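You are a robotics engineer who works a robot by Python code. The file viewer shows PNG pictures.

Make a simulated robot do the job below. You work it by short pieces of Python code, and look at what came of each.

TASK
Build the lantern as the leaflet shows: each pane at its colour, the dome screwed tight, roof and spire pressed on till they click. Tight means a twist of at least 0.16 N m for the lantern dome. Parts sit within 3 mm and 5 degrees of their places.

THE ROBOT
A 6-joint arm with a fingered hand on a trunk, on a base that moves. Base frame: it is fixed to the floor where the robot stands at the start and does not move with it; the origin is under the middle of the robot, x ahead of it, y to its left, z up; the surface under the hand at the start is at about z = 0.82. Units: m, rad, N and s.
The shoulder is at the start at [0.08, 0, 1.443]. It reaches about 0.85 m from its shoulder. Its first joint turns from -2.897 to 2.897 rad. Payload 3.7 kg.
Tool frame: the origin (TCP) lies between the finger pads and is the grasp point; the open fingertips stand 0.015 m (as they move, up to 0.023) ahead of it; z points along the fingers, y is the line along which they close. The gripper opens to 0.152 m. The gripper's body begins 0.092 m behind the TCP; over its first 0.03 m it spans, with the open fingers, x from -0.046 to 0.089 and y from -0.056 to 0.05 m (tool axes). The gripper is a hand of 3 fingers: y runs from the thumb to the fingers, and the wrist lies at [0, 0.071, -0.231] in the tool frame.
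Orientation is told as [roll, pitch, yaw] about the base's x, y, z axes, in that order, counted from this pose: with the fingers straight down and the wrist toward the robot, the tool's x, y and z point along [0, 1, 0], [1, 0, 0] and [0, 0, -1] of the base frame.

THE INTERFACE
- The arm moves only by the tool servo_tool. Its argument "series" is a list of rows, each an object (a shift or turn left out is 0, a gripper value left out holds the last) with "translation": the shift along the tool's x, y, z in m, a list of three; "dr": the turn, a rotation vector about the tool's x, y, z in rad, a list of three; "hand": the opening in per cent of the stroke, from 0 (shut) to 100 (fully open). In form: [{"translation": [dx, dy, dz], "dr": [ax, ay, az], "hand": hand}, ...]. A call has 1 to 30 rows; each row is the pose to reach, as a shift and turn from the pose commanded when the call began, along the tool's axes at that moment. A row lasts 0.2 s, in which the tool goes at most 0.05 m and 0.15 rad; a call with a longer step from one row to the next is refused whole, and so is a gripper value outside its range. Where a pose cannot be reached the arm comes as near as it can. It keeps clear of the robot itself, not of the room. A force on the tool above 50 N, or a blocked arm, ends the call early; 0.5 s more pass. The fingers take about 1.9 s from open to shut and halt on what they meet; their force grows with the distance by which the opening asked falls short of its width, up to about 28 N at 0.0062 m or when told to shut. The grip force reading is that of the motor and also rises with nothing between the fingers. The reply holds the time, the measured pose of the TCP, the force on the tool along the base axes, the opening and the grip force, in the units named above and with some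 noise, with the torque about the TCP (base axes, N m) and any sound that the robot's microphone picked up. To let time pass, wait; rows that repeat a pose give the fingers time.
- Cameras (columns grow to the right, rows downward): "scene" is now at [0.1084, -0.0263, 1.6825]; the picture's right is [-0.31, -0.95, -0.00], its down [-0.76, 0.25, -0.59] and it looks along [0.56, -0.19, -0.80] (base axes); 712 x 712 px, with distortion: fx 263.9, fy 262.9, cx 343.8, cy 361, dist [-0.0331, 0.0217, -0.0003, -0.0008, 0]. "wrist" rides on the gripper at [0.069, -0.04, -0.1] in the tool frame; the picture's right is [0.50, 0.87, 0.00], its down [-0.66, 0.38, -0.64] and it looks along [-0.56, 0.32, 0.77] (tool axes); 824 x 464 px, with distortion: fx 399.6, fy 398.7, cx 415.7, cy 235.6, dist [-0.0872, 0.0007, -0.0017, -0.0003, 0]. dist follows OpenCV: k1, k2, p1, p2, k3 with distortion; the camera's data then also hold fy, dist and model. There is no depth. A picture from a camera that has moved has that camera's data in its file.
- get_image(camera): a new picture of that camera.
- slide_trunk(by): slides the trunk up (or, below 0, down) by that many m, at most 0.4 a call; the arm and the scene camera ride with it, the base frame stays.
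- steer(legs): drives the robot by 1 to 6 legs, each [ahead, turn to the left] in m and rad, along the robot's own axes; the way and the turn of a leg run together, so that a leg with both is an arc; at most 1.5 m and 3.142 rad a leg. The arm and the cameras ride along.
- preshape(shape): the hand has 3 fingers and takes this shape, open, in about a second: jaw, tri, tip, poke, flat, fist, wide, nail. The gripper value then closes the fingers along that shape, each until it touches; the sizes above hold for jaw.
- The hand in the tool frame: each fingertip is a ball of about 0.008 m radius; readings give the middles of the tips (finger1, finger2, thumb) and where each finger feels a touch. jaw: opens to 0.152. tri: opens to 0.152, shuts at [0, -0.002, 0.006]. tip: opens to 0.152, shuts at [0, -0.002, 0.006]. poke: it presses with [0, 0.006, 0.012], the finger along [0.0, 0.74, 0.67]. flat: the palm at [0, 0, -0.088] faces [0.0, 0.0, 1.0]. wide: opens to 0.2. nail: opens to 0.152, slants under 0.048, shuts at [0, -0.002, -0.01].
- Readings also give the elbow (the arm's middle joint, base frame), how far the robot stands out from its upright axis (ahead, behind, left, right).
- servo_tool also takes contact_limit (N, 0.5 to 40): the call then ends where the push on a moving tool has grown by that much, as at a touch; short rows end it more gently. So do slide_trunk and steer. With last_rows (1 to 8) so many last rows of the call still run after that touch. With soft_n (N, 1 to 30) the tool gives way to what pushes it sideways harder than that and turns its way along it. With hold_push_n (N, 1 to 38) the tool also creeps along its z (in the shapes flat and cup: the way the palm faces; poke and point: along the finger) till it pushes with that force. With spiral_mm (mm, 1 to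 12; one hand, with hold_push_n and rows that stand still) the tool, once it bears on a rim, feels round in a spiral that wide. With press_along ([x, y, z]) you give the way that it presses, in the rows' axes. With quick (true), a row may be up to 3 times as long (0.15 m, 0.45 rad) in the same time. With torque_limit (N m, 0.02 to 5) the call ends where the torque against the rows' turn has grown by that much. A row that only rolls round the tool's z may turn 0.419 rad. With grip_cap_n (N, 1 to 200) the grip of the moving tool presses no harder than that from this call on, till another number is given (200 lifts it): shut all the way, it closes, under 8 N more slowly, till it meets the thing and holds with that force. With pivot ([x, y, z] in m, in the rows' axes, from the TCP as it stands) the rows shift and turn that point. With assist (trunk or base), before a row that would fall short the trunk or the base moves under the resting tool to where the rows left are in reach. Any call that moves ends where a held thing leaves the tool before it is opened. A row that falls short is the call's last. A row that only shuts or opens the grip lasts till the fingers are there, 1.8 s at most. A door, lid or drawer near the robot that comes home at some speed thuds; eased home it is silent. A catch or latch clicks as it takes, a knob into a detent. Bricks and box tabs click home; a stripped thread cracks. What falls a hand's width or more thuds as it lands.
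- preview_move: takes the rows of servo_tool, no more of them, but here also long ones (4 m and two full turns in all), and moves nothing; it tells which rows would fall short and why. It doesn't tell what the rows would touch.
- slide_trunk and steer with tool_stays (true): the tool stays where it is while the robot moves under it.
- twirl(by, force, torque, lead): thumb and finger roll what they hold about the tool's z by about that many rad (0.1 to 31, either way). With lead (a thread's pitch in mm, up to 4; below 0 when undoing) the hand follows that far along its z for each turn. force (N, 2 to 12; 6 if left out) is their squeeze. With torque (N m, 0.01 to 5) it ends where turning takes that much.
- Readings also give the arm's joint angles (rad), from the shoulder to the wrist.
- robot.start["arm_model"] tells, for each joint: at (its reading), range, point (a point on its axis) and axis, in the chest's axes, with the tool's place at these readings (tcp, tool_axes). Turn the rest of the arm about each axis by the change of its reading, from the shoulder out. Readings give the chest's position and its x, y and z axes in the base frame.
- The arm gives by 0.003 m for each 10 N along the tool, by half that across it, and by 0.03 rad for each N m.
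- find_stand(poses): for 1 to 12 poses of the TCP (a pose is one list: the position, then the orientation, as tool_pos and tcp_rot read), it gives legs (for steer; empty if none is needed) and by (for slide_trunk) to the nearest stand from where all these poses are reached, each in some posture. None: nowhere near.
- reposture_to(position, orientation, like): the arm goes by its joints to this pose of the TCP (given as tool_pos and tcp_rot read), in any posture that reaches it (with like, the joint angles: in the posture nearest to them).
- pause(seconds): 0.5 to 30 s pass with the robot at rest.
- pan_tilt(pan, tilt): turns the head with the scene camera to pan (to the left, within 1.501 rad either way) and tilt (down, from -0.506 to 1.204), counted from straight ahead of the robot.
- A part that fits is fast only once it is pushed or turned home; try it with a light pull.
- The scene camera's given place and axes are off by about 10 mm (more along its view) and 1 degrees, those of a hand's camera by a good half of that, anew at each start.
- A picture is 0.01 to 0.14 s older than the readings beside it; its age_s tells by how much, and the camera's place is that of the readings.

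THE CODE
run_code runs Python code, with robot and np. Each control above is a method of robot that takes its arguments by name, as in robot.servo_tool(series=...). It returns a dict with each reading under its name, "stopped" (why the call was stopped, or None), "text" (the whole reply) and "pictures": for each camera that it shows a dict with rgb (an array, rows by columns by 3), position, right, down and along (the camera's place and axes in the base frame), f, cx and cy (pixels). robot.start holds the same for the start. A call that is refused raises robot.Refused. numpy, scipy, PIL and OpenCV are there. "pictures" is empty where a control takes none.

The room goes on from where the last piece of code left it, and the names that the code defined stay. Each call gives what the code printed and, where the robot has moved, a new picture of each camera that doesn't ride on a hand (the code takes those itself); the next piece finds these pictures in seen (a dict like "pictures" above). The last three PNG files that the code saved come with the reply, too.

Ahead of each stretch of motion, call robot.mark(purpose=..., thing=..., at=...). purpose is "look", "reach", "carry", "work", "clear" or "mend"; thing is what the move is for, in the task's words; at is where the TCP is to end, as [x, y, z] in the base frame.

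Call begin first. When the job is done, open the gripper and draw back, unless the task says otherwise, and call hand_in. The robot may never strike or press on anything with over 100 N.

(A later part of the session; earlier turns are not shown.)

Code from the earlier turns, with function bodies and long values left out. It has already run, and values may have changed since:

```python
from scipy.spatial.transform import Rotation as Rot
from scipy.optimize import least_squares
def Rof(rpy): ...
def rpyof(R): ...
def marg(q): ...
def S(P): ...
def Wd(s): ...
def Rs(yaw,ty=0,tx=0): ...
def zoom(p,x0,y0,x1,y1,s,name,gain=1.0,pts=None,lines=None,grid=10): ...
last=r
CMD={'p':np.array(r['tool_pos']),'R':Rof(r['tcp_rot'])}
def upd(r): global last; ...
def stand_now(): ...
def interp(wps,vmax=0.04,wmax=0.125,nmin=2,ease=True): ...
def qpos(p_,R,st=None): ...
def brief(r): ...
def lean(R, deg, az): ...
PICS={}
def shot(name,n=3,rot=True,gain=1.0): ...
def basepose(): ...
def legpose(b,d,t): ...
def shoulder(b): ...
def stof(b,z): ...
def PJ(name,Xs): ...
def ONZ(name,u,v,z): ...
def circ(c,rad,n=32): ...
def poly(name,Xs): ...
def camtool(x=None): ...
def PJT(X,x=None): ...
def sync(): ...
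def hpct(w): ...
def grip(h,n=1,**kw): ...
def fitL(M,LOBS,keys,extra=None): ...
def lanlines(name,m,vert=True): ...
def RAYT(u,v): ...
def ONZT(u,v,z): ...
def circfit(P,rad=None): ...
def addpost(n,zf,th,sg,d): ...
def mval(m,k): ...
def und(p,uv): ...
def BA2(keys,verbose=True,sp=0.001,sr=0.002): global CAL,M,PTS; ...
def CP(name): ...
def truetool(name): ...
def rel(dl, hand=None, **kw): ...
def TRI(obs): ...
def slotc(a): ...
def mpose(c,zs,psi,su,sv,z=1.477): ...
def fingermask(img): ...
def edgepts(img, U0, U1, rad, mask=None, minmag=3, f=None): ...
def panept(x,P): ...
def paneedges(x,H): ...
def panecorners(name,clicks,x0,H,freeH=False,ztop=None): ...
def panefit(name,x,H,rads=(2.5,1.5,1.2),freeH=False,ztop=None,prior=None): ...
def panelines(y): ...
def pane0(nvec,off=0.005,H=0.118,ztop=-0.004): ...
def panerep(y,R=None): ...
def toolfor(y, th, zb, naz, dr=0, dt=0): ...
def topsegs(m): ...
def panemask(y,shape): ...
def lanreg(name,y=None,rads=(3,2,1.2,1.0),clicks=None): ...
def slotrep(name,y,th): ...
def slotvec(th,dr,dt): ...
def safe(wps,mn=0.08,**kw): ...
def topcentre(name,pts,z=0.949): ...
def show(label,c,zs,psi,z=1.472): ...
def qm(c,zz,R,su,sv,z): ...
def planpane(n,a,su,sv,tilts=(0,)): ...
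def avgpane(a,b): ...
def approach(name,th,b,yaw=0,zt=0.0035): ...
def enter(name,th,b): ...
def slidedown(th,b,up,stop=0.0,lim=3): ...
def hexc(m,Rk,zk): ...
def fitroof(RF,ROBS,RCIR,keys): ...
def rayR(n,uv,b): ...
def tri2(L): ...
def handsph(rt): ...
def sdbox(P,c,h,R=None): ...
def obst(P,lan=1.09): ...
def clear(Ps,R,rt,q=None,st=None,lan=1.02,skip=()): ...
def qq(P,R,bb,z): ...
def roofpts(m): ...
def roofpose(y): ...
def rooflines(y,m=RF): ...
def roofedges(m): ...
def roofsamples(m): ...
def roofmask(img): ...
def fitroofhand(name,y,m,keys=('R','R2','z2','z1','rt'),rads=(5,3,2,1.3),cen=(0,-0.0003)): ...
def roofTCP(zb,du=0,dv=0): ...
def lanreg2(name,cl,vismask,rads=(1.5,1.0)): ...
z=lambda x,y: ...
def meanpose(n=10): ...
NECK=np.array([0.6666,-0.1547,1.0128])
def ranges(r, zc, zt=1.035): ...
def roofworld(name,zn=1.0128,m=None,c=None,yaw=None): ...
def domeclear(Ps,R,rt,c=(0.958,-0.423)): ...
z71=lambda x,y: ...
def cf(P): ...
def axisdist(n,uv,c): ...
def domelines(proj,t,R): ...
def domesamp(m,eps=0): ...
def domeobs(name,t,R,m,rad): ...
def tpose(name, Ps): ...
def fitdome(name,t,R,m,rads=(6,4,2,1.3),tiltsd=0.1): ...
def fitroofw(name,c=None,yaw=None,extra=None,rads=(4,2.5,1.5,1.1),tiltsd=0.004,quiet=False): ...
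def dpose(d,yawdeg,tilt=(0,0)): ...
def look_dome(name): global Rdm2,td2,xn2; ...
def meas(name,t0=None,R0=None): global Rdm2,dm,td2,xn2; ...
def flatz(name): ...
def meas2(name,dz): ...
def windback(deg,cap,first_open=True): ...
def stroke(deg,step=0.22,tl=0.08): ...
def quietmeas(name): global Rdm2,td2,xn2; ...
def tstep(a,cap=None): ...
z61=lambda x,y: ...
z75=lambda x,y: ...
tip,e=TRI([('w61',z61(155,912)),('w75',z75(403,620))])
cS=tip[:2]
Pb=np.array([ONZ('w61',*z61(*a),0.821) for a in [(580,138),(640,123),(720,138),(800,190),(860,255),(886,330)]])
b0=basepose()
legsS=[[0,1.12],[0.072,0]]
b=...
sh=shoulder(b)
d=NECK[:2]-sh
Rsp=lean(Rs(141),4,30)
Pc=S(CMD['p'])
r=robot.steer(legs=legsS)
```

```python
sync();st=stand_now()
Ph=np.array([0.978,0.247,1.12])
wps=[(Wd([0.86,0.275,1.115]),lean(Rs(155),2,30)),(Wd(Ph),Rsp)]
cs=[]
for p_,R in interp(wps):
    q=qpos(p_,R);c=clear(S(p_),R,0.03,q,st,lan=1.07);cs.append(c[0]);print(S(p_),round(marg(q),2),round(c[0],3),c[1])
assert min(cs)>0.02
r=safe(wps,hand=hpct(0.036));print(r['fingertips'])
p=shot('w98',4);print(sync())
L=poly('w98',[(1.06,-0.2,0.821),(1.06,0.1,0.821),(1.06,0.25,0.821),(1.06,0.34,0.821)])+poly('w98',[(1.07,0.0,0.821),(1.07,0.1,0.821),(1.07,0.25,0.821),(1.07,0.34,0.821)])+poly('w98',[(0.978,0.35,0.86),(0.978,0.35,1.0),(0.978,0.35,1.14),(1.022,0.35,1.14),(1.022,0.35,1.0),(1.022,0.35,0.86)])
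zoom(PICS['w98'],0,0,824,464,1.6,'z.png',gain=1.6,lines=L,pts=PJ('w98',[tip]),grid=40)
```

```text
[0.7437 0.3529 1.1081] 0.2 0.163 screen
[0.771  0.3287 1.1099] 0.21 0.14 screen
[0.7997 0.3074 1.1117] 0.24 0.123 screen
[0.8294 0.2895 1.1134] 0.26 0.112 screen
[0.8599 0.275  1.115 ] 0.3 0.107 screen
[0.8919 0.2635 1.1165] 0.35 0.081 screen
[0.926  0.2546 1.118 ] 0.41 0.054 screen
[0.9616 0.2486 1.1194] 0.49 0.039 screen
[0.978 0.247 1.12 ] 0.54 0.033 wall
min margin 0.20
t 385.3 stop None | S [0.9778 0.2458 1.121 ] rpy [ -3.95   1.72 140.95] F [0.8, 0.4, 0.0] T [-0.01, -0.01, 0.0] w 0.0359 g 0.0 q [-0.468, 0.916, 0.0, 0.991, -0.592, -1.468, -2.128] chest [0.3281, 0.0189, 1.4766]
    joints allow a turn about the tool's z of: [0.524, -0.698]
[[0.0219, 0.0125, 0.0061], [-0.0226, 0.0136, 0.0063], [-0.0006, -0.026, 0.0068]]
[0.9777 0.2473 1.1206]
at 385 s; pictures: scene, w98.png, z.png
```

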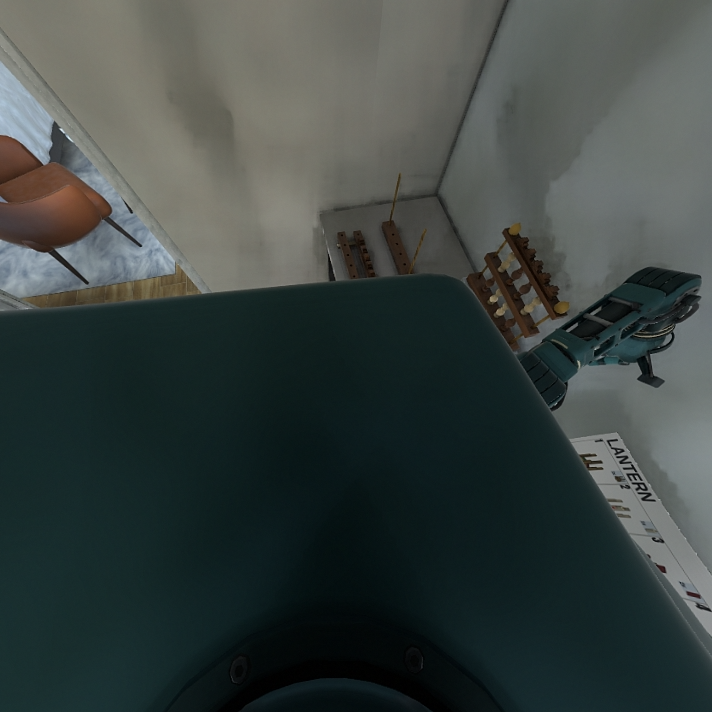

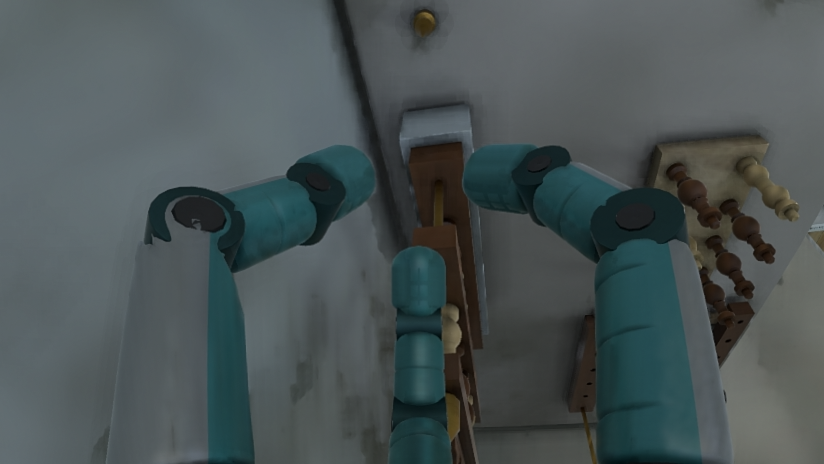

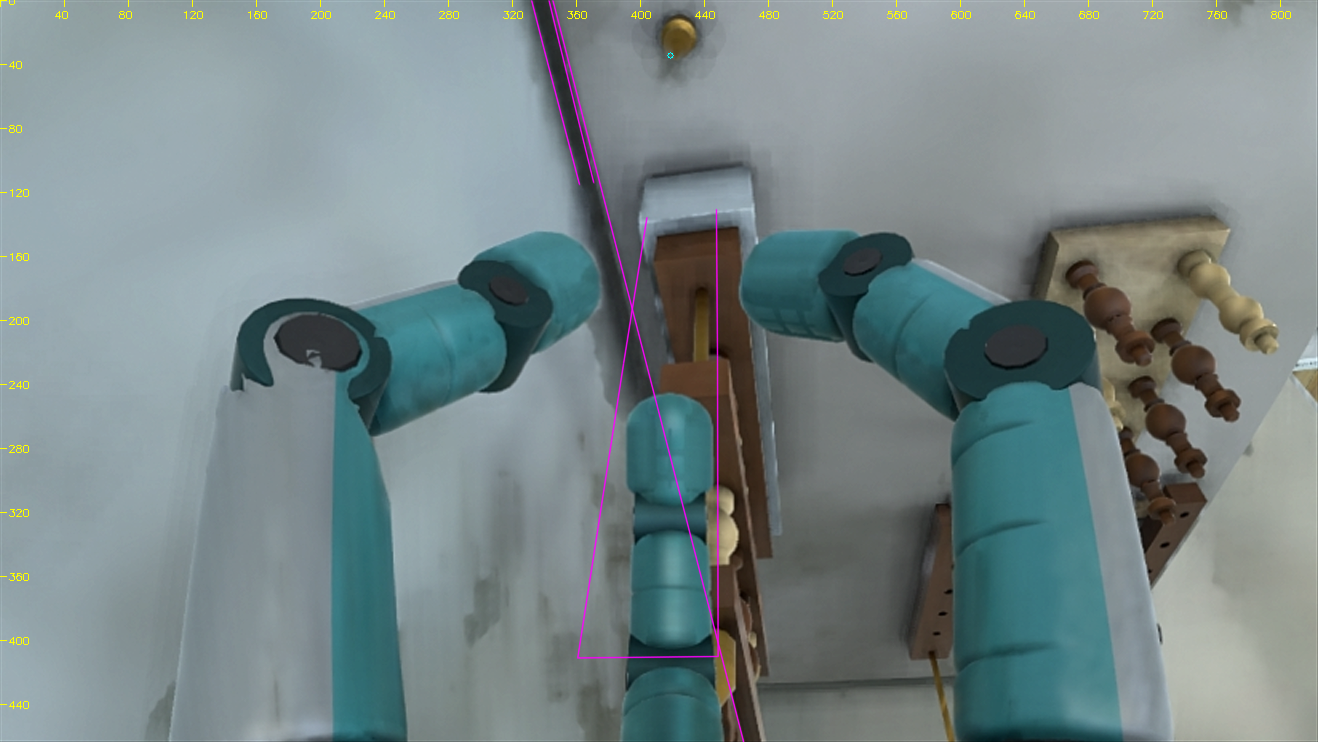

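```python
zoom(PICS['w98'],390,90,500,464,2.8,'z.png',gain=2.0,grid=20)
zoom(PICS['w74'],440,330,560,464,7,'z2.png',gain=2.0,grid=10)
zoom(PICS['w75'],330,300,470,464,6,'z3.png',gain=2.0,grid=10)
```

```text
at 385 s; pictures: z.png, z2.png, z3.png
```

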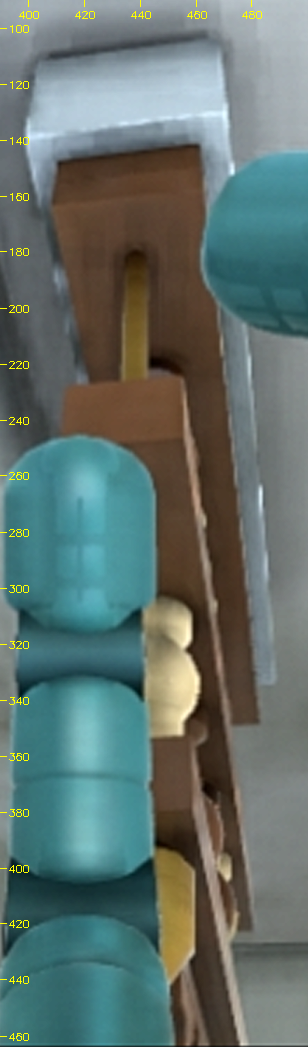

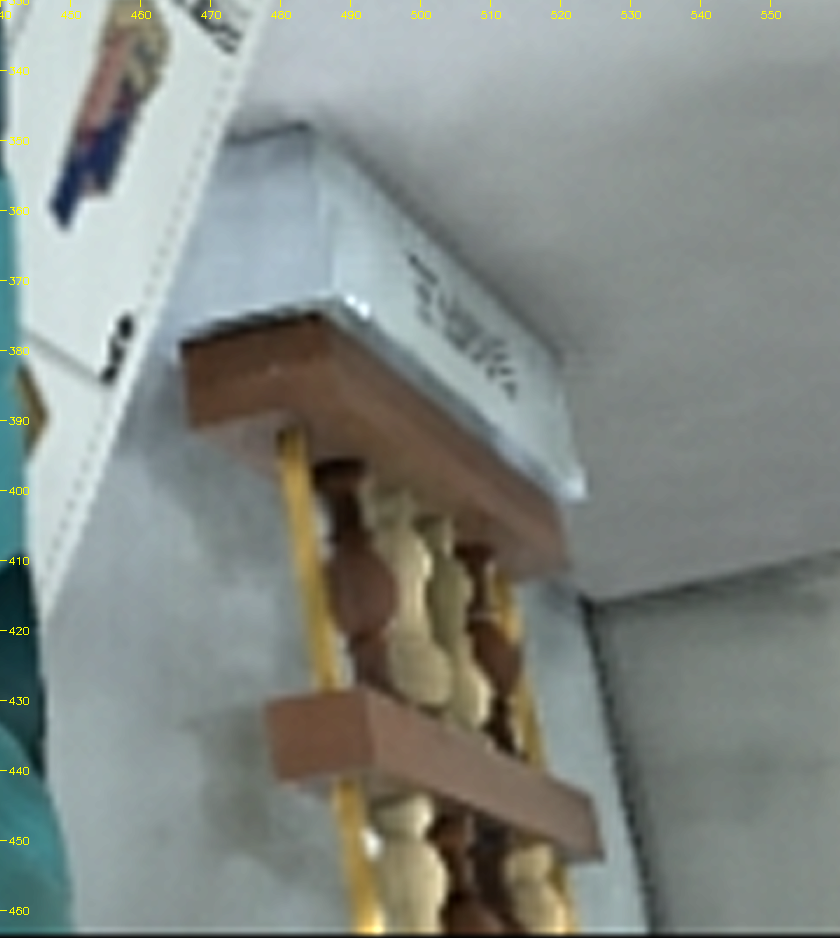

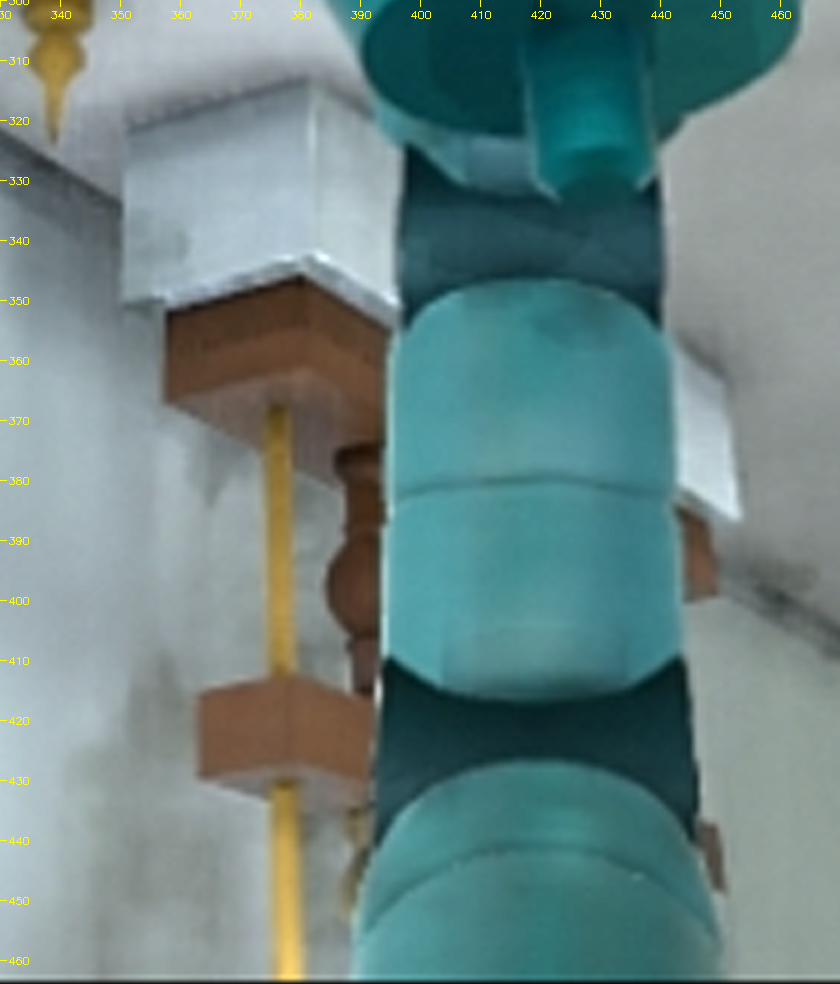

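```python
a98=lambda x,y:(390+x/2.8,90+y/2.8);a74=lambda x,y:(440+x/7,330+y/7);a75=lambda x,y:(330+x/6,300+y/6)
print('mid rail top front',TRI([('w98',a98(185,437)),('w74',a74(372,768)),('w75',a75(290,762))]))
print('mid rail bottom front',TRI([('w98',a98(182,377)),('w74',a74(365,687)),('w75',a75(288,675))]))
print('base front corner',TRI([('w98',a98(228,110)),('w74',a74(335,297)),('w75',a75(315,255))]))
X=TRI([('w98',a98(185,437)),('w74',a74(372,768)),('w75',a75(290,762))])[0]
print('top rail front corner (on the same vertical)',axisdist('w98',a98(192,808),X[:2]),axisdist('w98',a98(190,735),X[:2]))
zoom(PICS['w98'],400,0,450,50,18,'z.png',gain=2.0,grid=10)
```

```text
mid rail top front (array([0.975 , 0.3537, 1.02  ]), [[-3.0, -2.0], [0.3, 0.1], [1.2, 0.4]])
mid rail bottom front (array([0.9746, 0.3542, 0.9966]), [[-1.7, -1.9], [-0.4, 0.2], [1.5, 0.3]])
base front corner (array([0.9565, 0.3395, 0.8809]), [[-2.1, -0.8], [0.7, -0.1], [0.4, 0.2]])
top rail front corner (on the same vertical) (0.0019, 1.1215) (0.0018, 1.106)
at 385 s; pictures: z.png
```

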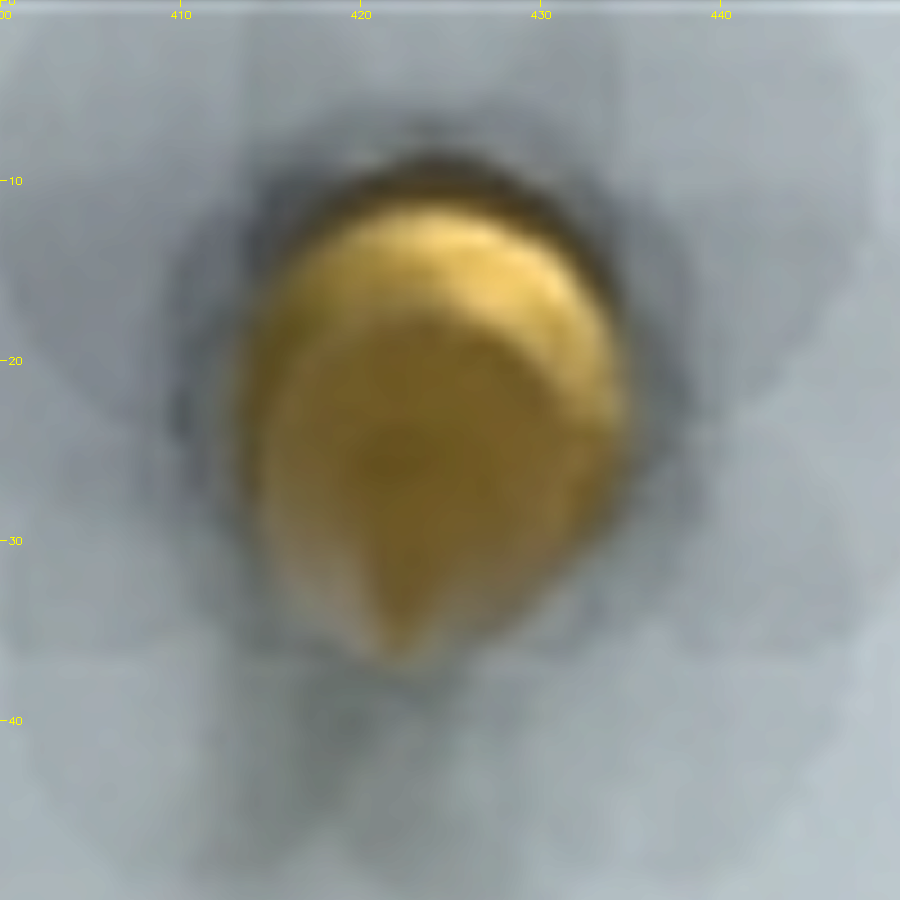

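```python
_obst0=obst
def obst(P,lan=1.09):
    o=_obst0(P,lan);o['sbase']=sdbox(P,np.array([1.0,0.52,0.853]),np.array([0.047,0.182,0.032]));o['screen']=sdbox(P,np.array([0.996,0.52,1.0]),np.array([0.024,0.17,0.18]));return o
tip,e=TRI([('w61',z61(155,912)),('w75',z75(403,620)),('w98',(422.2,35.5))]);print(tip,e)
b=basepose();cs=[]
for d in np.linspace(0,-0.207,5):
    st=stof(b,1.477+d);P=Ph+[0,0,d];c=clear(P,Rsp,0.026,qpos(Wd(P),Rsp,st),st,lan=1.07);cs.append(c[0]);print(P,round(c[0],3),c[1])
for P in ([0.988,0.251,0.89],[0.990,0.2527,0.843]): print(clear(P,Rsp,0.026,qpos(Wd(P),Rsp,st),st,lan=1.07))
assert min(cs)>0.02
r=robot.slide_trunk(by=-0.21);upd(r);brief(r)
p=shot('w99',4);print(sync())
zoom(PICS['w99'],350,70,480,200,8,'z.png',gain=2.0,grid=10,pts=PJ('w99',[tip]))
```

```text
[0.9897 0.2531 0.8704] [[0.5, 1.2], [0.8, 0.0], [-1.5, -1.4]]
[0.978 0.247 1.12 ] 0.035 wall
[0.978  0.247  1.0683] 0.035 wall
[0.978  0.247  1.0165] 0.035 wall
[0.978  0.247  0.9648] 0.034 screen
[0.978 0.247 0.913] 0.033 screen
(np.float64(0.023499813598447668), 'screen')
(np.float64(0.018212245385543488), 'sbase')
t 388.7 stop None | S [0.9777 0.2464 0.9126] rpy [ -4.01   1.72 140.89] F [0.5, -0.5, -0.5] T [0.04, 0.03, -0.01] w 0.0359 g 0.0 q [-0.469, 0.918, 0.0, 0.99, -0.592, -1.47, -2.128] chest [0.3282, 0.0189, 1.267]
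[0.9776 0.2476 0.9125]
at 389 s; pictures: scene, w99.png, z.png
```

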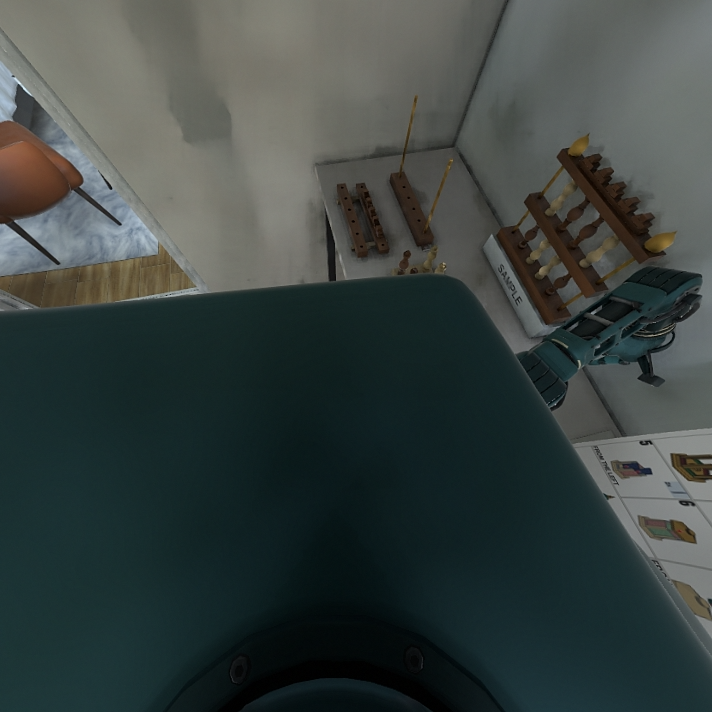

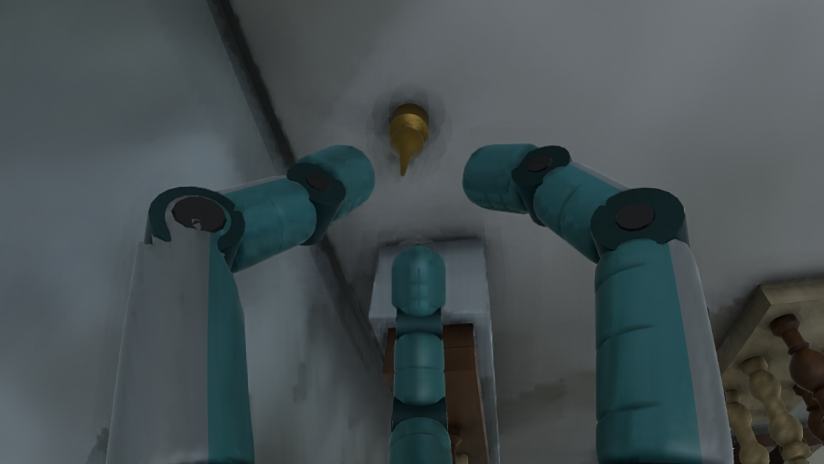

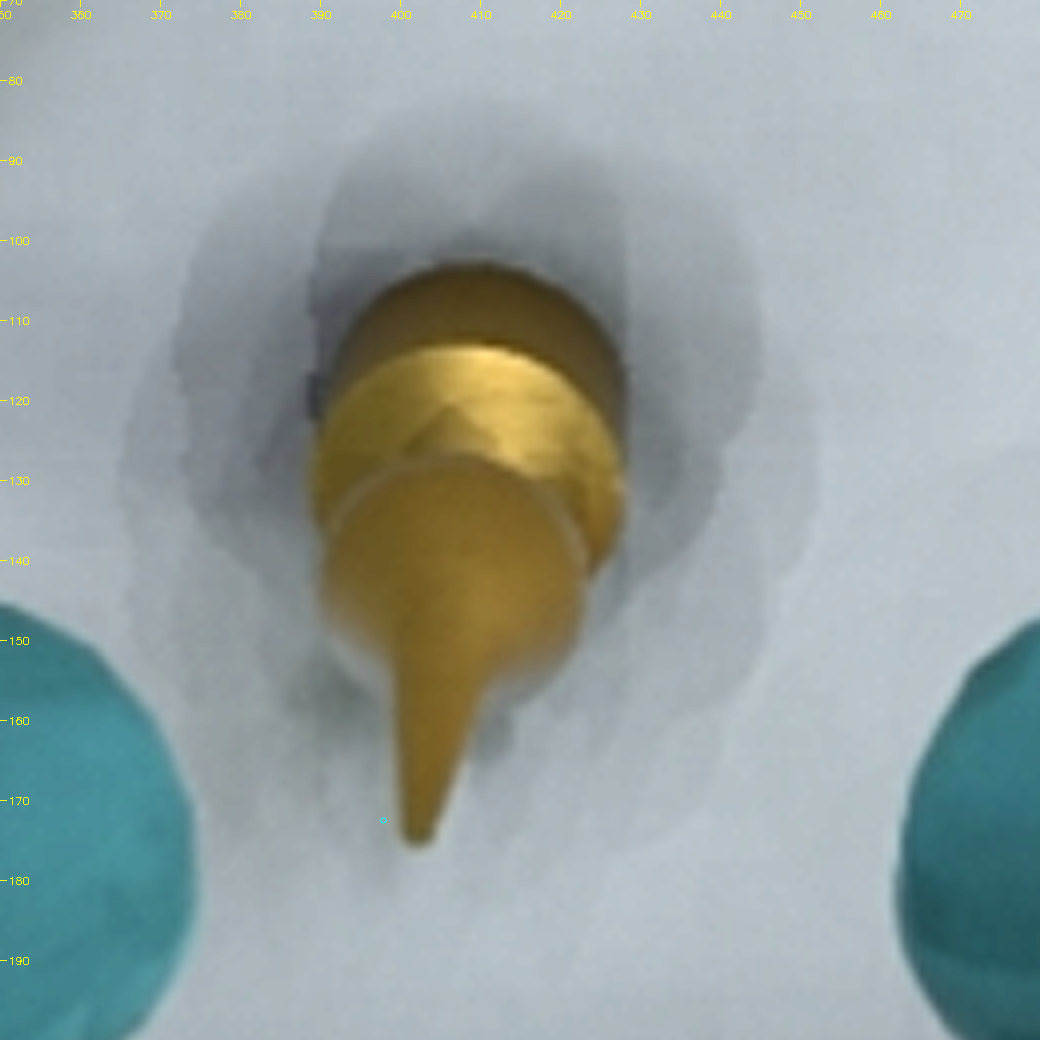

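```python
a99=lambda x,y:(350+x/8,70+y/8)
print(TRI([('w99',a99(418,836)),('w98',(422.2,35.5))]))
print(TRI([('w99',a99(418,836)),('w61',z61(155,912))]))
base_px=[a99(*a) for a in [(332,375),(350,335),(385,292),(430,268),(478,260),(530,270),(580,302),(612,345),(626,390)]]
top_px=[a99(*a) for a in [(312,470),(330,420),(370,378),(420,352),(470,345),(520,353),(570,382),(608,430),(626,490)]]
for z_ in (0.818,0.821,0.824): print(z_,circfit([ONZ('w99',*u,z_) for u in base_px]))
for z_ in (0.829,0.832,0.835): print(z_,circfit([ONZ('w99',*u,z_) for u in top_px]))
for z_ in (0.866,0.869,0.872): print(z_,ONZ('w99',*a99(418,836),z_))
for z_ in (0.841,0.844,0.847): print(z_,circfit([ONZ('w99',*a99(*a),z_) for a in [(320,580),(345,510),(400,463),(455,452),(520,468),(570,520),(588,580),(570,655),(345,650)]]))
```

```text
(array([0.9883, 0.2546, 0.8699]), [[-0.7, -0.1], [0.4, 0.1]])
(array([0.9875, 0.2523, 0.8721]), [[-0.2, -1.9], [0.5, 2.0]])
0.818 (array([0.9882, 0.2548, 0.0098]), np.float64(0.0001690405248874153))
0.821 (array([0.9877, 0.2534, 0.0096]), np.float64(0.0001664619862388004))
0.824 (array([0.9873, 0.2519, 0.0095]), np.float64(0.00016388344759455352))
0.829 (array([0.9883, 0.2557, 0.01  ]), np.float64(0.00016849871297771636))
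0.832 (array([0.9878, 0.2542, 0.0099]), np.float64(0.00016577616359359816))
0.835 (array([0.9873, 0.2526, 0.0097]), np.float64(0.0001630536142028429))
0.866 [0.9889 0.2573 0.866 ]
0.869 [0.9882 0.2553 0.869 ]
0.872 [0.9876 0.2534 0.872 ]
0.841 (array([0.9882, 0.2554, 0.0084]), np.float64(0.000344854878749655))
0.844 (array([0.9877, 0.2538, 0.0083]), np.float64(0.0003388978104872341))
0.847 (array([0.9872, 0.2521, 0.0081]), np.float64(0.000332940742218046))
at 389 s; pictures: none, as the robot has not moved
```

```python
axs=S(Rsp[:,2]);cS=np.array([0.9880,0.2542]);G=np.r_[cS,0.8378]-0.006*axs
sync()
r=safe([(Wd(G-axs*0.04),Rsp),(Wd(G),Rsp)],vmax=0.02)
p=shot('w100',4);print(sync(),G)
SPROF=[(0.0,0.0098),(0.0127,0.0098),(0.024,0.0082),(0.032,0.003),(0.0514,0.001)]
def spirelines(proj,t,R):
    L=[]
    for h,r_ in SPROF:
        U=proj(np.array(circ([0,0,h],r_))@R.T+t);L+=list(zip(U[:-1],U[1:]))
    return L
zoom(PICS['w100'],340,130,500,310,6,'z.png',gain=2.4,grid=10,lines=spirelines(lambda X:PJ('w100',X),np.r_[cS,0.8193],np.eye(3)),pts=PJT(np.array([[0,0,0.006]])))
```

```text
min margin 0.58
t 390.2 stop None | S [0.9878 0.2526 0.844 ] rpy [ -3.61   1.38 140.89] F [0.5, 0.7, 0.1] T [0.02, -0.02, -0.01] w 0.0359 g 0.1 q [-0.473, 0.97, 0.0, 0.616, -0.635, -1.213, -1.939] chest [0.3284, 0.0188, 1.2669]
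    joints allow a turn about the tool's z of: [0.175, -0.873]
[0.9876 0.2524 0.8426] [0.9876 0.254  0.8438]
at 390 s; pictures: scene, w100.png, z.png
```

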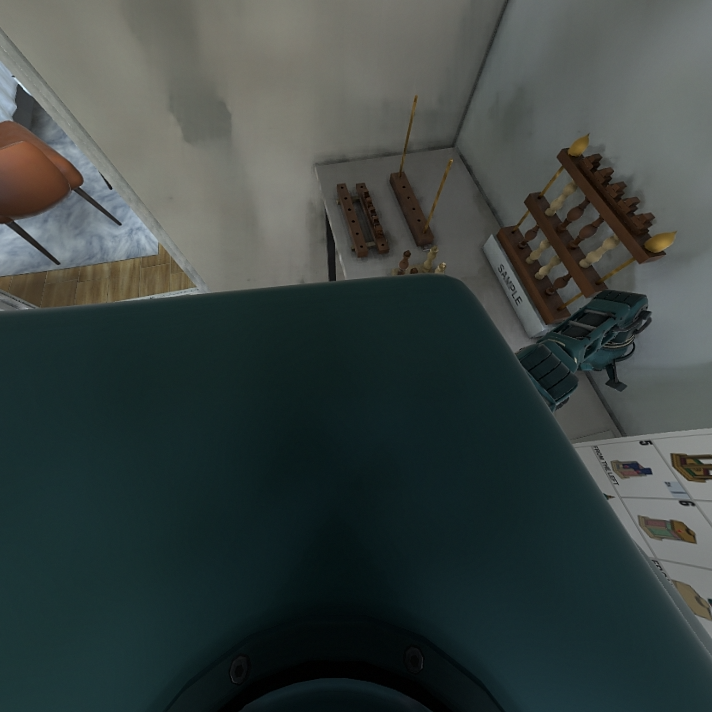

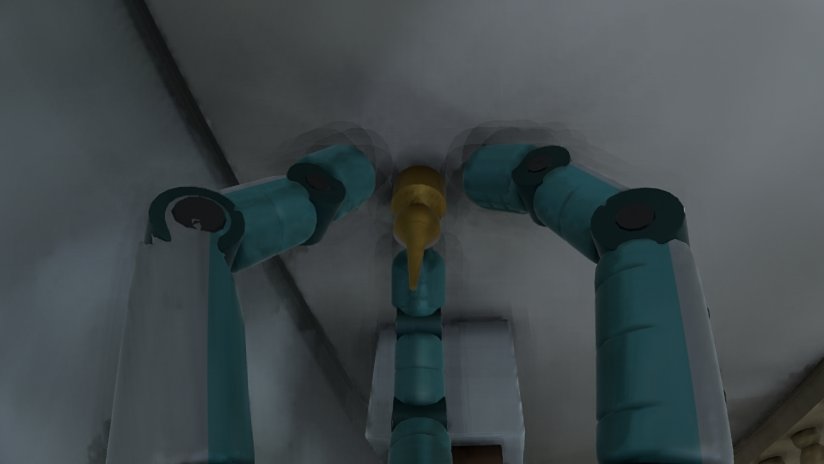

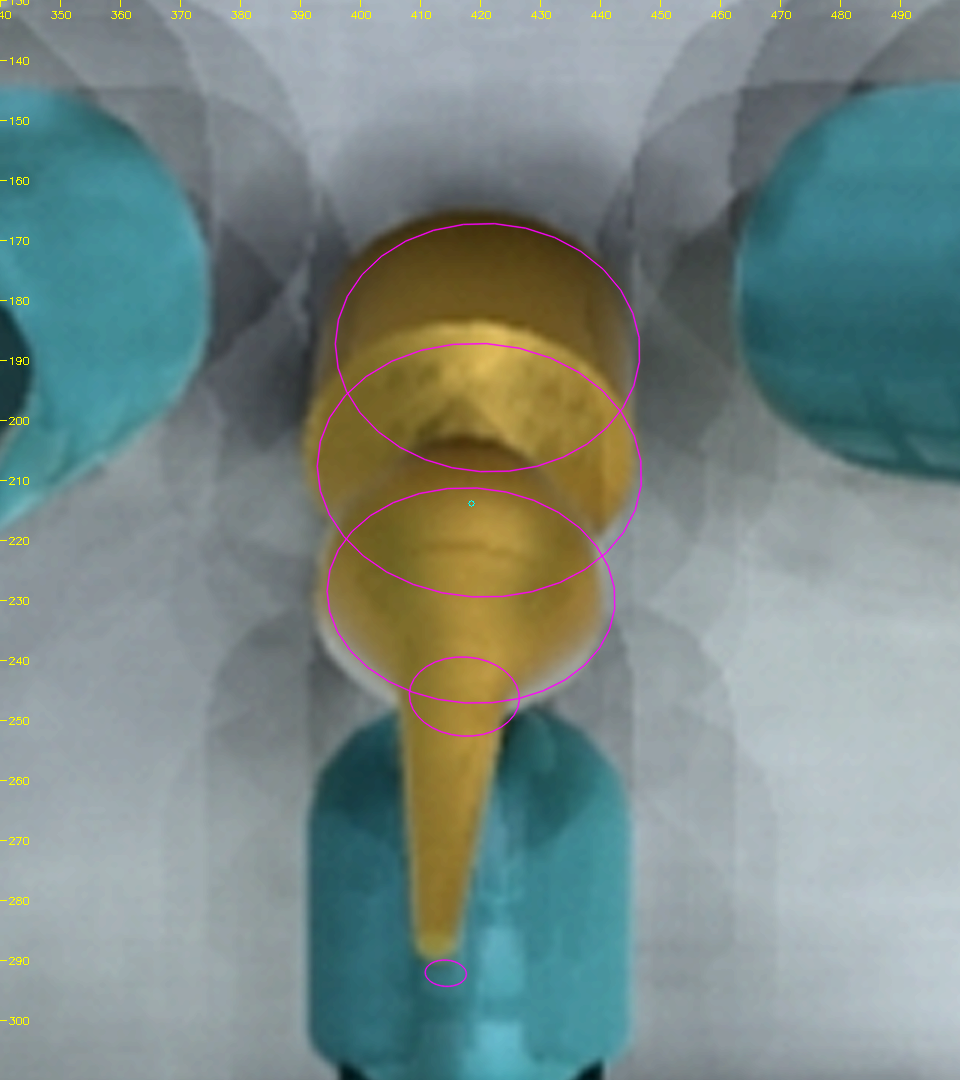

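```python
r=grip(0,3,grip_cap_n=14)
p=shot('w101',4)
zoom(PICS['w101'],340,130,500,310,6,'z.png',gain=2.4,grid=10)
```

```text
t 392.1 stop None | S [0.9876 0.2525 0.8443] rpy [ -3.61   1.38 140.89] F [0.2, 0.0, 1.7] T [0.02, 0.04, 0.03] w 0.011 g 9.1 q [-0.473, 0.97, 0.0, 0.616, -0.635, -1.215, -1.939] chest [0.3281, 0.0189, 1.2669]
    mean force: [0.13, -0.01, 0.69]
    touch: [[0.0063, 0.0052, 0.0087], [-0.0084, 0.0042, 0.0073], [-0.0009, -0.0083, 0.0064]]
    joints allow a turn about the tool's z of: [0.175, -0.873]
[[0.0109, 0.0062, 0.0044], [-0.0124, 0.0067, 0.0062], [0.0002, -0.0135, 0.0061]]
at 392 s; pictures: scene, w101.png, z.png
```

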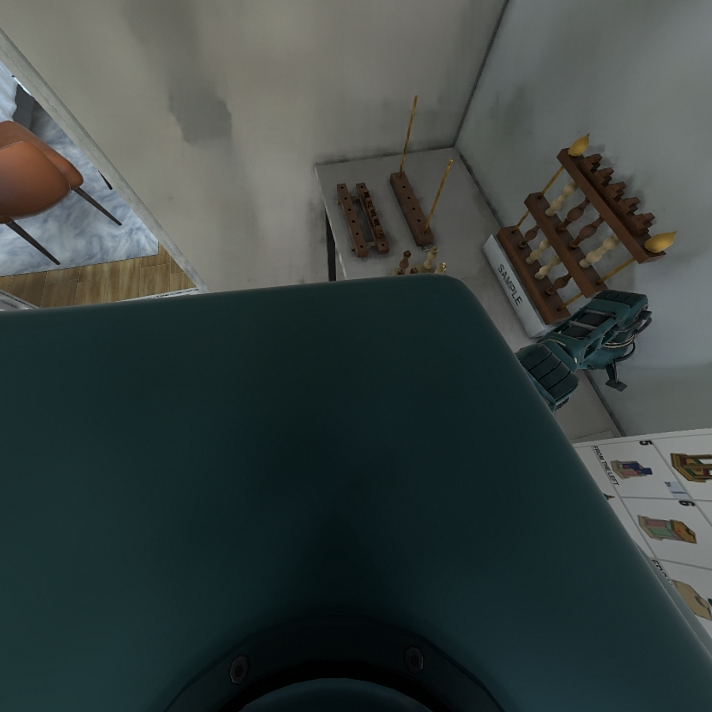

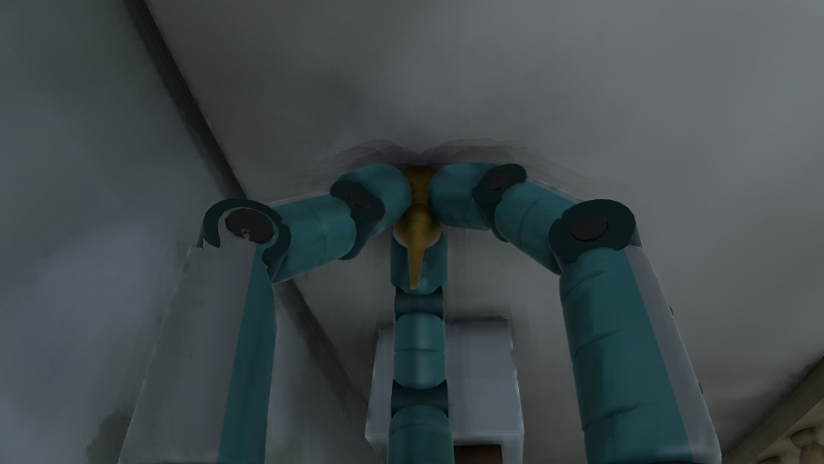

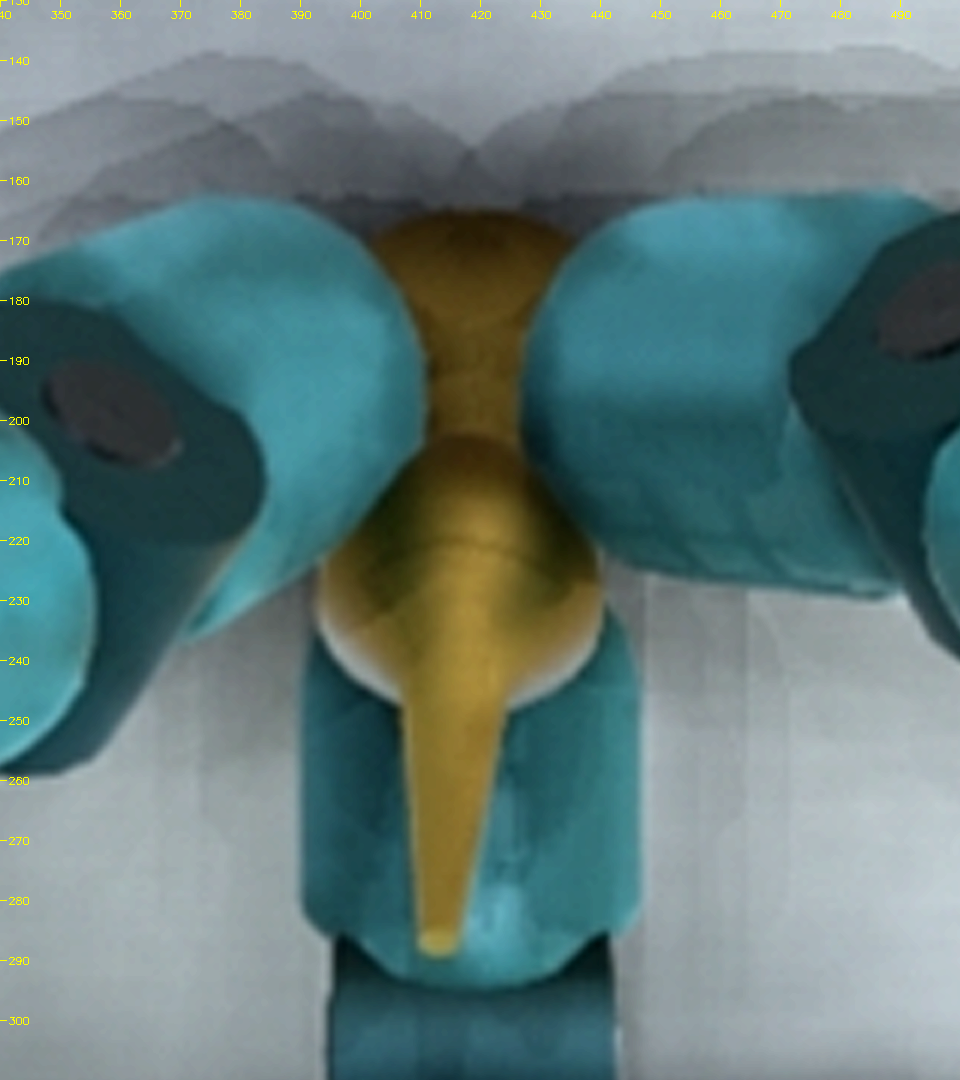

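```python
robot.mark(purpose='carry',thing='spire',at=Wd([NECK[0],NECK[1],1.087]).tolist())
r=robot.slide_trunk(by=0.21);upd(r);brief(r)
p=shot('w102',4);print(sync())
zoom(PICS['w102'],340,130,500,310,6,'z.png',gain=2.4,grid=10)
```

```text
t 395.1 stop None | S [0.9881 0.252  1.0514] rpy [ -3.61   1.38 140.89] F [0.1, 0.0, -1.0] T [0.0, 0.0, -0.01] w 0.0095 g 9.8 q [-0.473, 0.969, 0.0, 0.62, -0.635, -1.215, -1.941] chest [0.3284, 0.0201, 1.4748]
    touch: [[0.0062, 0.0046, 0.0063], [-0.0081, 0.0039, 0.0058], [-0.0004, -0.0071, 0.006]]
[0.9868 0.2531 1.0517]
at 395 s; pictures: scene, w102.png, z.png
```

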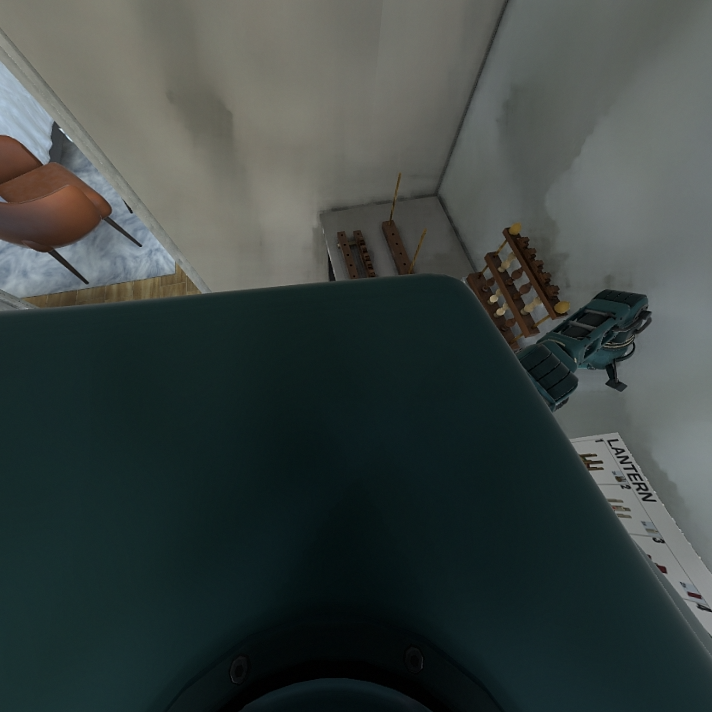

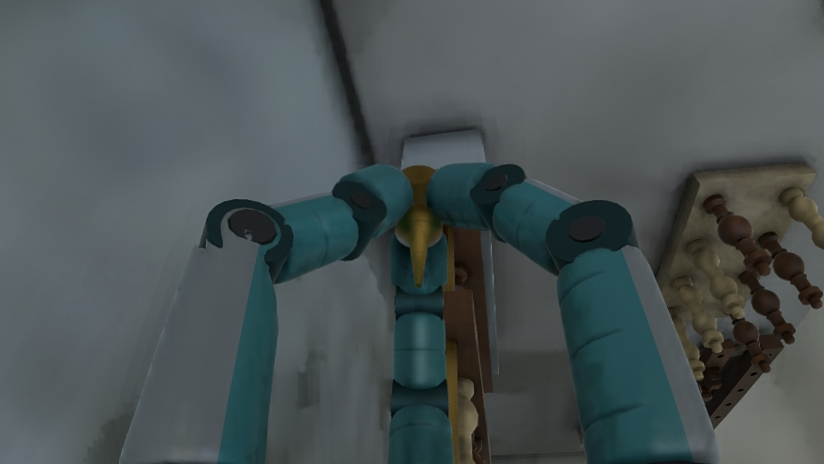

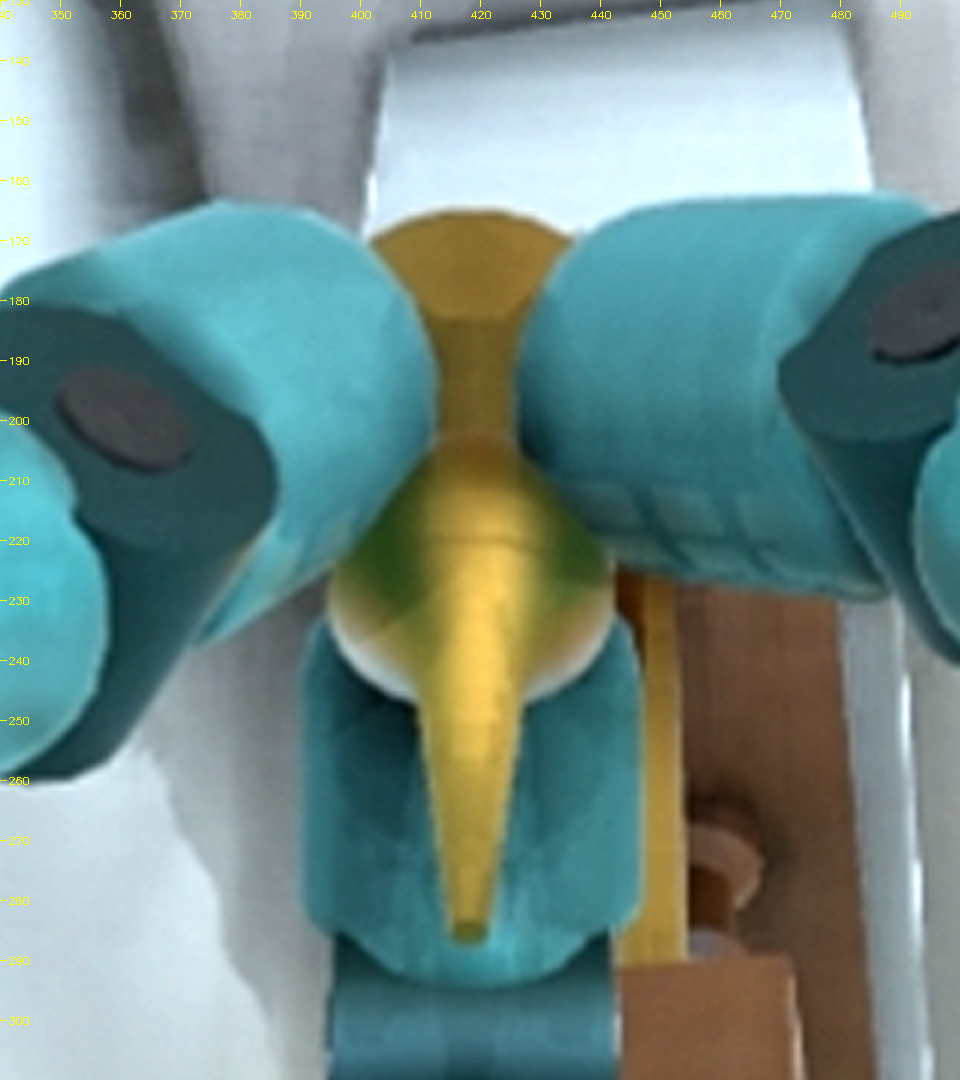

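```python
ct_=camtool()[0]
def spfeat(t,R,m):
    out=[]
    for h in (0,m['h1']):
        U=PJT(np.array(circ([0,0,h],m['r'],720) if False else [[m['r']*np.cos(a),m['r']*np.sin(a),h] for a in np.linspace(0,2*np.pi,720)])@R.T+t)
        c=PJT((R@[0,0,h]+t)[None])[0];out+=[c[0],U[:,1].min()]
    out+=list(PJT((R@[0,0,m['hb']]+t)[None])[0][:1])+list(PJT((R@[0,0,m['H']]+t)[None])[0]);return np.array(out)
def spobs(name):
    zoom(PICS[name],385,155,455,300,7,'z.png',gain=2.4,grid=5)
t0,R0=tpose('w100',np.r_[cS,0.8193]);SM=dict(r=0.0098,h1=0.0127,hb=0.024,H=0.0514)
o100=np.array([419.2,164.4,418.2,183.3,416.6,412.7,287.3]);o102=np.array([418.5,164.7,418.5,183.0,418.6,418.2,285.0])
def f(x):
    m=dict(SM,h1=x[3],H=x[4]);return np.r_[(spfeat(t0+x[:3],R0,m)-o100)/0.3,x[:3]/0.001,(x[3]-0.0127)/0.0005,(x[4]-0.0514)/0.0005]
s=least_squares(f,[0,0,0,0.0127,0.0514],x_scale=0.001);print(s.x,s.fun.round(1));SM.update(h1=s.x[3],H=s.x[4]);t0=t0+s.x[:3]
print('upright: base',t0,'axis',R0[:,2],'waist',t0+R0[:,2]*0.0185)
cen=np.array([-0.0004,0.0003])
def fitspire(o,t0,R0):
    def g(x):
        R=Rot.from_rotvec([x[3],x[4],0]).as_matrix()@R0;t=t0+x[:3];w=t+R[:,2]*((0.006-t[2])/R[2,2])
        return np.r_[(spfeat(t,R,SM)-o)/0.3,(w[:2]-cen)/0.0004,x[2]/0.001]
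    s=least_squares(g,np.zeros(5),x_scale=0.001);x=s.x;print(s.fun.round(1),np.sqrt(np.diag(np.linalg.inv(s.jac.T@s.jac))))
    return t0+x[:3],Rot.from_rotvec([x[3],x[4],0]).as_matrix()@R0
ts,Rsn=fitspire(o102,t0,R0);print('held: base',ts,'axis deg',np.degrees(Rsn[:2,2]))
print(last['fingertips'])
```

```text
[ 0.0002 -0.0008  0.001   0.0123  0.0511] [ 1.4 -0.3  0.   0.3  0.3 -1.3  0.1  0.2 -0.8  1.  -0.8 -0.6]
upright: base [0.0001 0.0006 0.0244] axis [-0.0632 -0.0246 -0.9977] waist [-0.0011  0.0002  0.0059]
[ 0.3  0.1  0.1 -0.3 -0.5  0.2  0.1 -0.3 -0.  -0.3] [0.0002 0.0001 0.0005 0.0042 0.0063]
held: base [-0.0003  0.0004  0.024 ] axis deg [-0.8409 -0.2405]
[[0.01, 0.0065, 0.0053], [-0.0124, 0.0067, 0.0062], [0.0, -0.0118, 0.0056]]
at 395 s; pictures: none, as the robot has not moved
```

```python
sync();st=stand_now()
def upright(R,axis):   # rotate R so that the held axis points up
    a=R@axis;v=np.cross(a,[0,0,1.]);return Rot.from_rotvec(v/np.linalg.norm(v)*np.arcsin(np.linalg.norm(v))).as_matrix()@R
Rpl=upright(Rs(112),Rsn[:,2]);PEG=np.array([0.6673,-0.1540,1.0695])
pH=Wd(PEG+[0,0,0.013])-Rpl@ts;print(S(pH))
wps=[(Wd([0.91,0.19,1.085]),lean(Rs(137),2,30)),(Wd([0.76,-0.02,1.112]),Rs(124)),(pH,Rpl)]
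cs=[]
for p_,R in interp(wps):
    q=qpos(p_,R);c=clear(S(p_),R,0.013,q,st,lan=1.07);cs.append((marg(q),c[0]));print(S(p_),round(marg(q),2),round(c[0],3),c[1])
assert min(c[1] for c in cs)>0.015
r=safe(wps,hold=1)
p=shot('w103',5);print(sync())
zoom(PICS['w103'],340,60,500,310,4.4,'z.png',gain=2.2,grid=10)
```

```text
[ 0.668  -0.1539  1.1065]
[0.9867 0.2531 1.0517] 0.65 0.031 wall
[0.9863 0.2528 1.052 ] 0.74 0.028 wall
[0.9855 0.2522 1.0525] 0.69 0.026 wall
[0.9842 0.2513 1.0532] 0.55 0.026 wall
[0.9826 0.25   1.0541] 0.4 0.026 wall
[0.9806 0.2485 1.0552] 0.24 0.028 wall
[0.9782 0.2467 1.0564] 0.09 0.025 wall
[0.9754 0.2446 1.0579] -0.06 0.02 wall
[0.9723 0.2421 1.0595] -0.21 0.017 wall
[0.9687 0.2393 1.0612] -0.36 0.015 wall
[0.9648 0.2362 1.0631] -0.5 0.015 wall
[0.9605 0.2328 1.0651] -0.64 0.015 wall
[0.9559 0.229  1.0672] -0.76 0.018 wall
[0.9508 0.2249 1.0694] -0.88 0.022 wall
[0.9454 0.2204 1.0717] -1.0 0.027 wall
[0.9397 0.2156 1.074 ] -1.11 0.034 wall
[0.9336 0.2104 1.0764] -1.21 0.042 wall
[0.9271 0.2049 1.0789] -1.31 0.052 wall
[0.9203 0.1991 1.0814] -1.4 0.063 wall
[0.9132 0.1928 1.0839] -1.49 0.075 wall
[0.9044 0.1841 1.0867] -1.51 0.086 wall
[0.8888 0.1641 1.091 ] -1.46 0.093 lantern
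[0.8675 0.1348 1.0962] -1.42 0.082 lantern
[0.8425 0.0992 1.1016] -1.39 0.07 lantern
[0.8157 0.0605 1.1065] -1.37 0.059 lantern
[0.7891 0.022  1.1102] -1.37 0.05 lantern
[ 0.7646 -0.0134  1.1119] -1.37 0.044 lantern
[ 0.7427 -0.0449  1.1119] -1.38 0.031 lantern
[ 0.7209 -0.0764  1.1113] -1.39 0.025 lantern
[ 0.6992 -0.1079  1.1101] -1.41 0.024 lantern
[ 0.6777 -0.1396  1.1079] -1.45 0.022 lantern
[ 0.668  -0.1539  1.1065] -1.47 0.02 lantern
Traceback (most recent call last):
  File "code161", line 10, in <module>
    assert min(c[1] for c in cs)>0.015
           ^^^^^^^^^^^^^^^^^^^^^^^^^^^
AssertionError
at 395 s; pictures: none, as the robot has not moved
```

```python
Rup100=R0.copy();R0=np.array([[0,1,0],[1,0,0],[0,0,-1.]])
assert np.abs(lean(Rs(141),4,30)-Rsp).max()<1e-9
sync();st=stand_now();print(np.degrees(Rot.from_matrix(Rof(last['tcp_rot'])@CMD['R'].T).as_rotvec()))
Rpl=upright(Rs(112),Rsn[:,2])
pH=Wd(PEG+[0,0,0.013])-Rpl@ts;print(S(pH),np.degrees(rpyof(Rpl)))
wps=[(Wd([0.91,0.19,1.085]),lean(Rs(137),2,30)),(Wd([0.76,-0.02,1.112]),Rs(124)),(pH,Rpl)]
cs=[]
for p_,R in interp(wps):
    q=qpos(p_,R);c=clear(S(p_),R,0.013,q,st,lan=1.07);cs.append((marg(q),c[0]));print(S(p_),round(marg(q),2),round(c[0],3),c[1])
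assert min(c[1] for c in cs)>0.012 and min(c[0] for c in cs)>0.1
r=safe(wps,hold=1)
p=shot('w103',5);print(sync())
zoom(PICS['w103'],340,60,500,310,4.4,'z.png',gain=2.2,grid=10)
```

```text
[ 0.0181 -0.0416 -0.0338]
[ 0.6668 -0.1545  1.1065] [ -0.841    0.2405 100.5391]
[0.9708 0.2416 1.0596] 0.66 0.047 wall
[0.9425 0.2195 1.0731] 0.5 0.073 screen
[0.9158 0.1957 1.0834] 0.39 0.1 wall
[0.8911 0.1697 1.0898] 0.31 0.098 leaf
[0.8681 0.1413 1.0957] 0.24 0.103 leaf
[0.8462 0.1109 1.1009] 0.19 0.116 leaf
[0.825  0.0793 1.1053] 0.15 0.115 lantern
[0.8043 0.047  1.1088] 0.12 0.107 lantern
[0.7835 0.0149 1.1111] 0.1 0.084 lantern
[ 0.7624 -0.0166  1.112 ] 0.09 0.055 lantern
[ 0.7408 -0.0474  1.1119] 0.09 0.032 lantern
[ 0.7193 -0.0784  1.1113] 0.1 0.025 lantern
[ 0.6978 -0.1094  1.1101] 0.11 0.024 lantern
[ 0.6764 -0.1405  1.1079] 0.14 0.022 lantern
[ 0.6668 -0.1545  1.1065] 0.15 0.02 lantern
Traceback (most recent call last):
  File "code163", line 10, in <module>
    assert min(c[1] for c in cs)>0.012 and min(c[0] for c in cs)>0.1
           ^^^^^^^^^^^^^^^^^^^^^^^^^^^^^^^^^^^^^^^^^^^^^^^^^^^^^^^^^
AssertionError
at 395 s; pictures: none, as the robot has not moved
```

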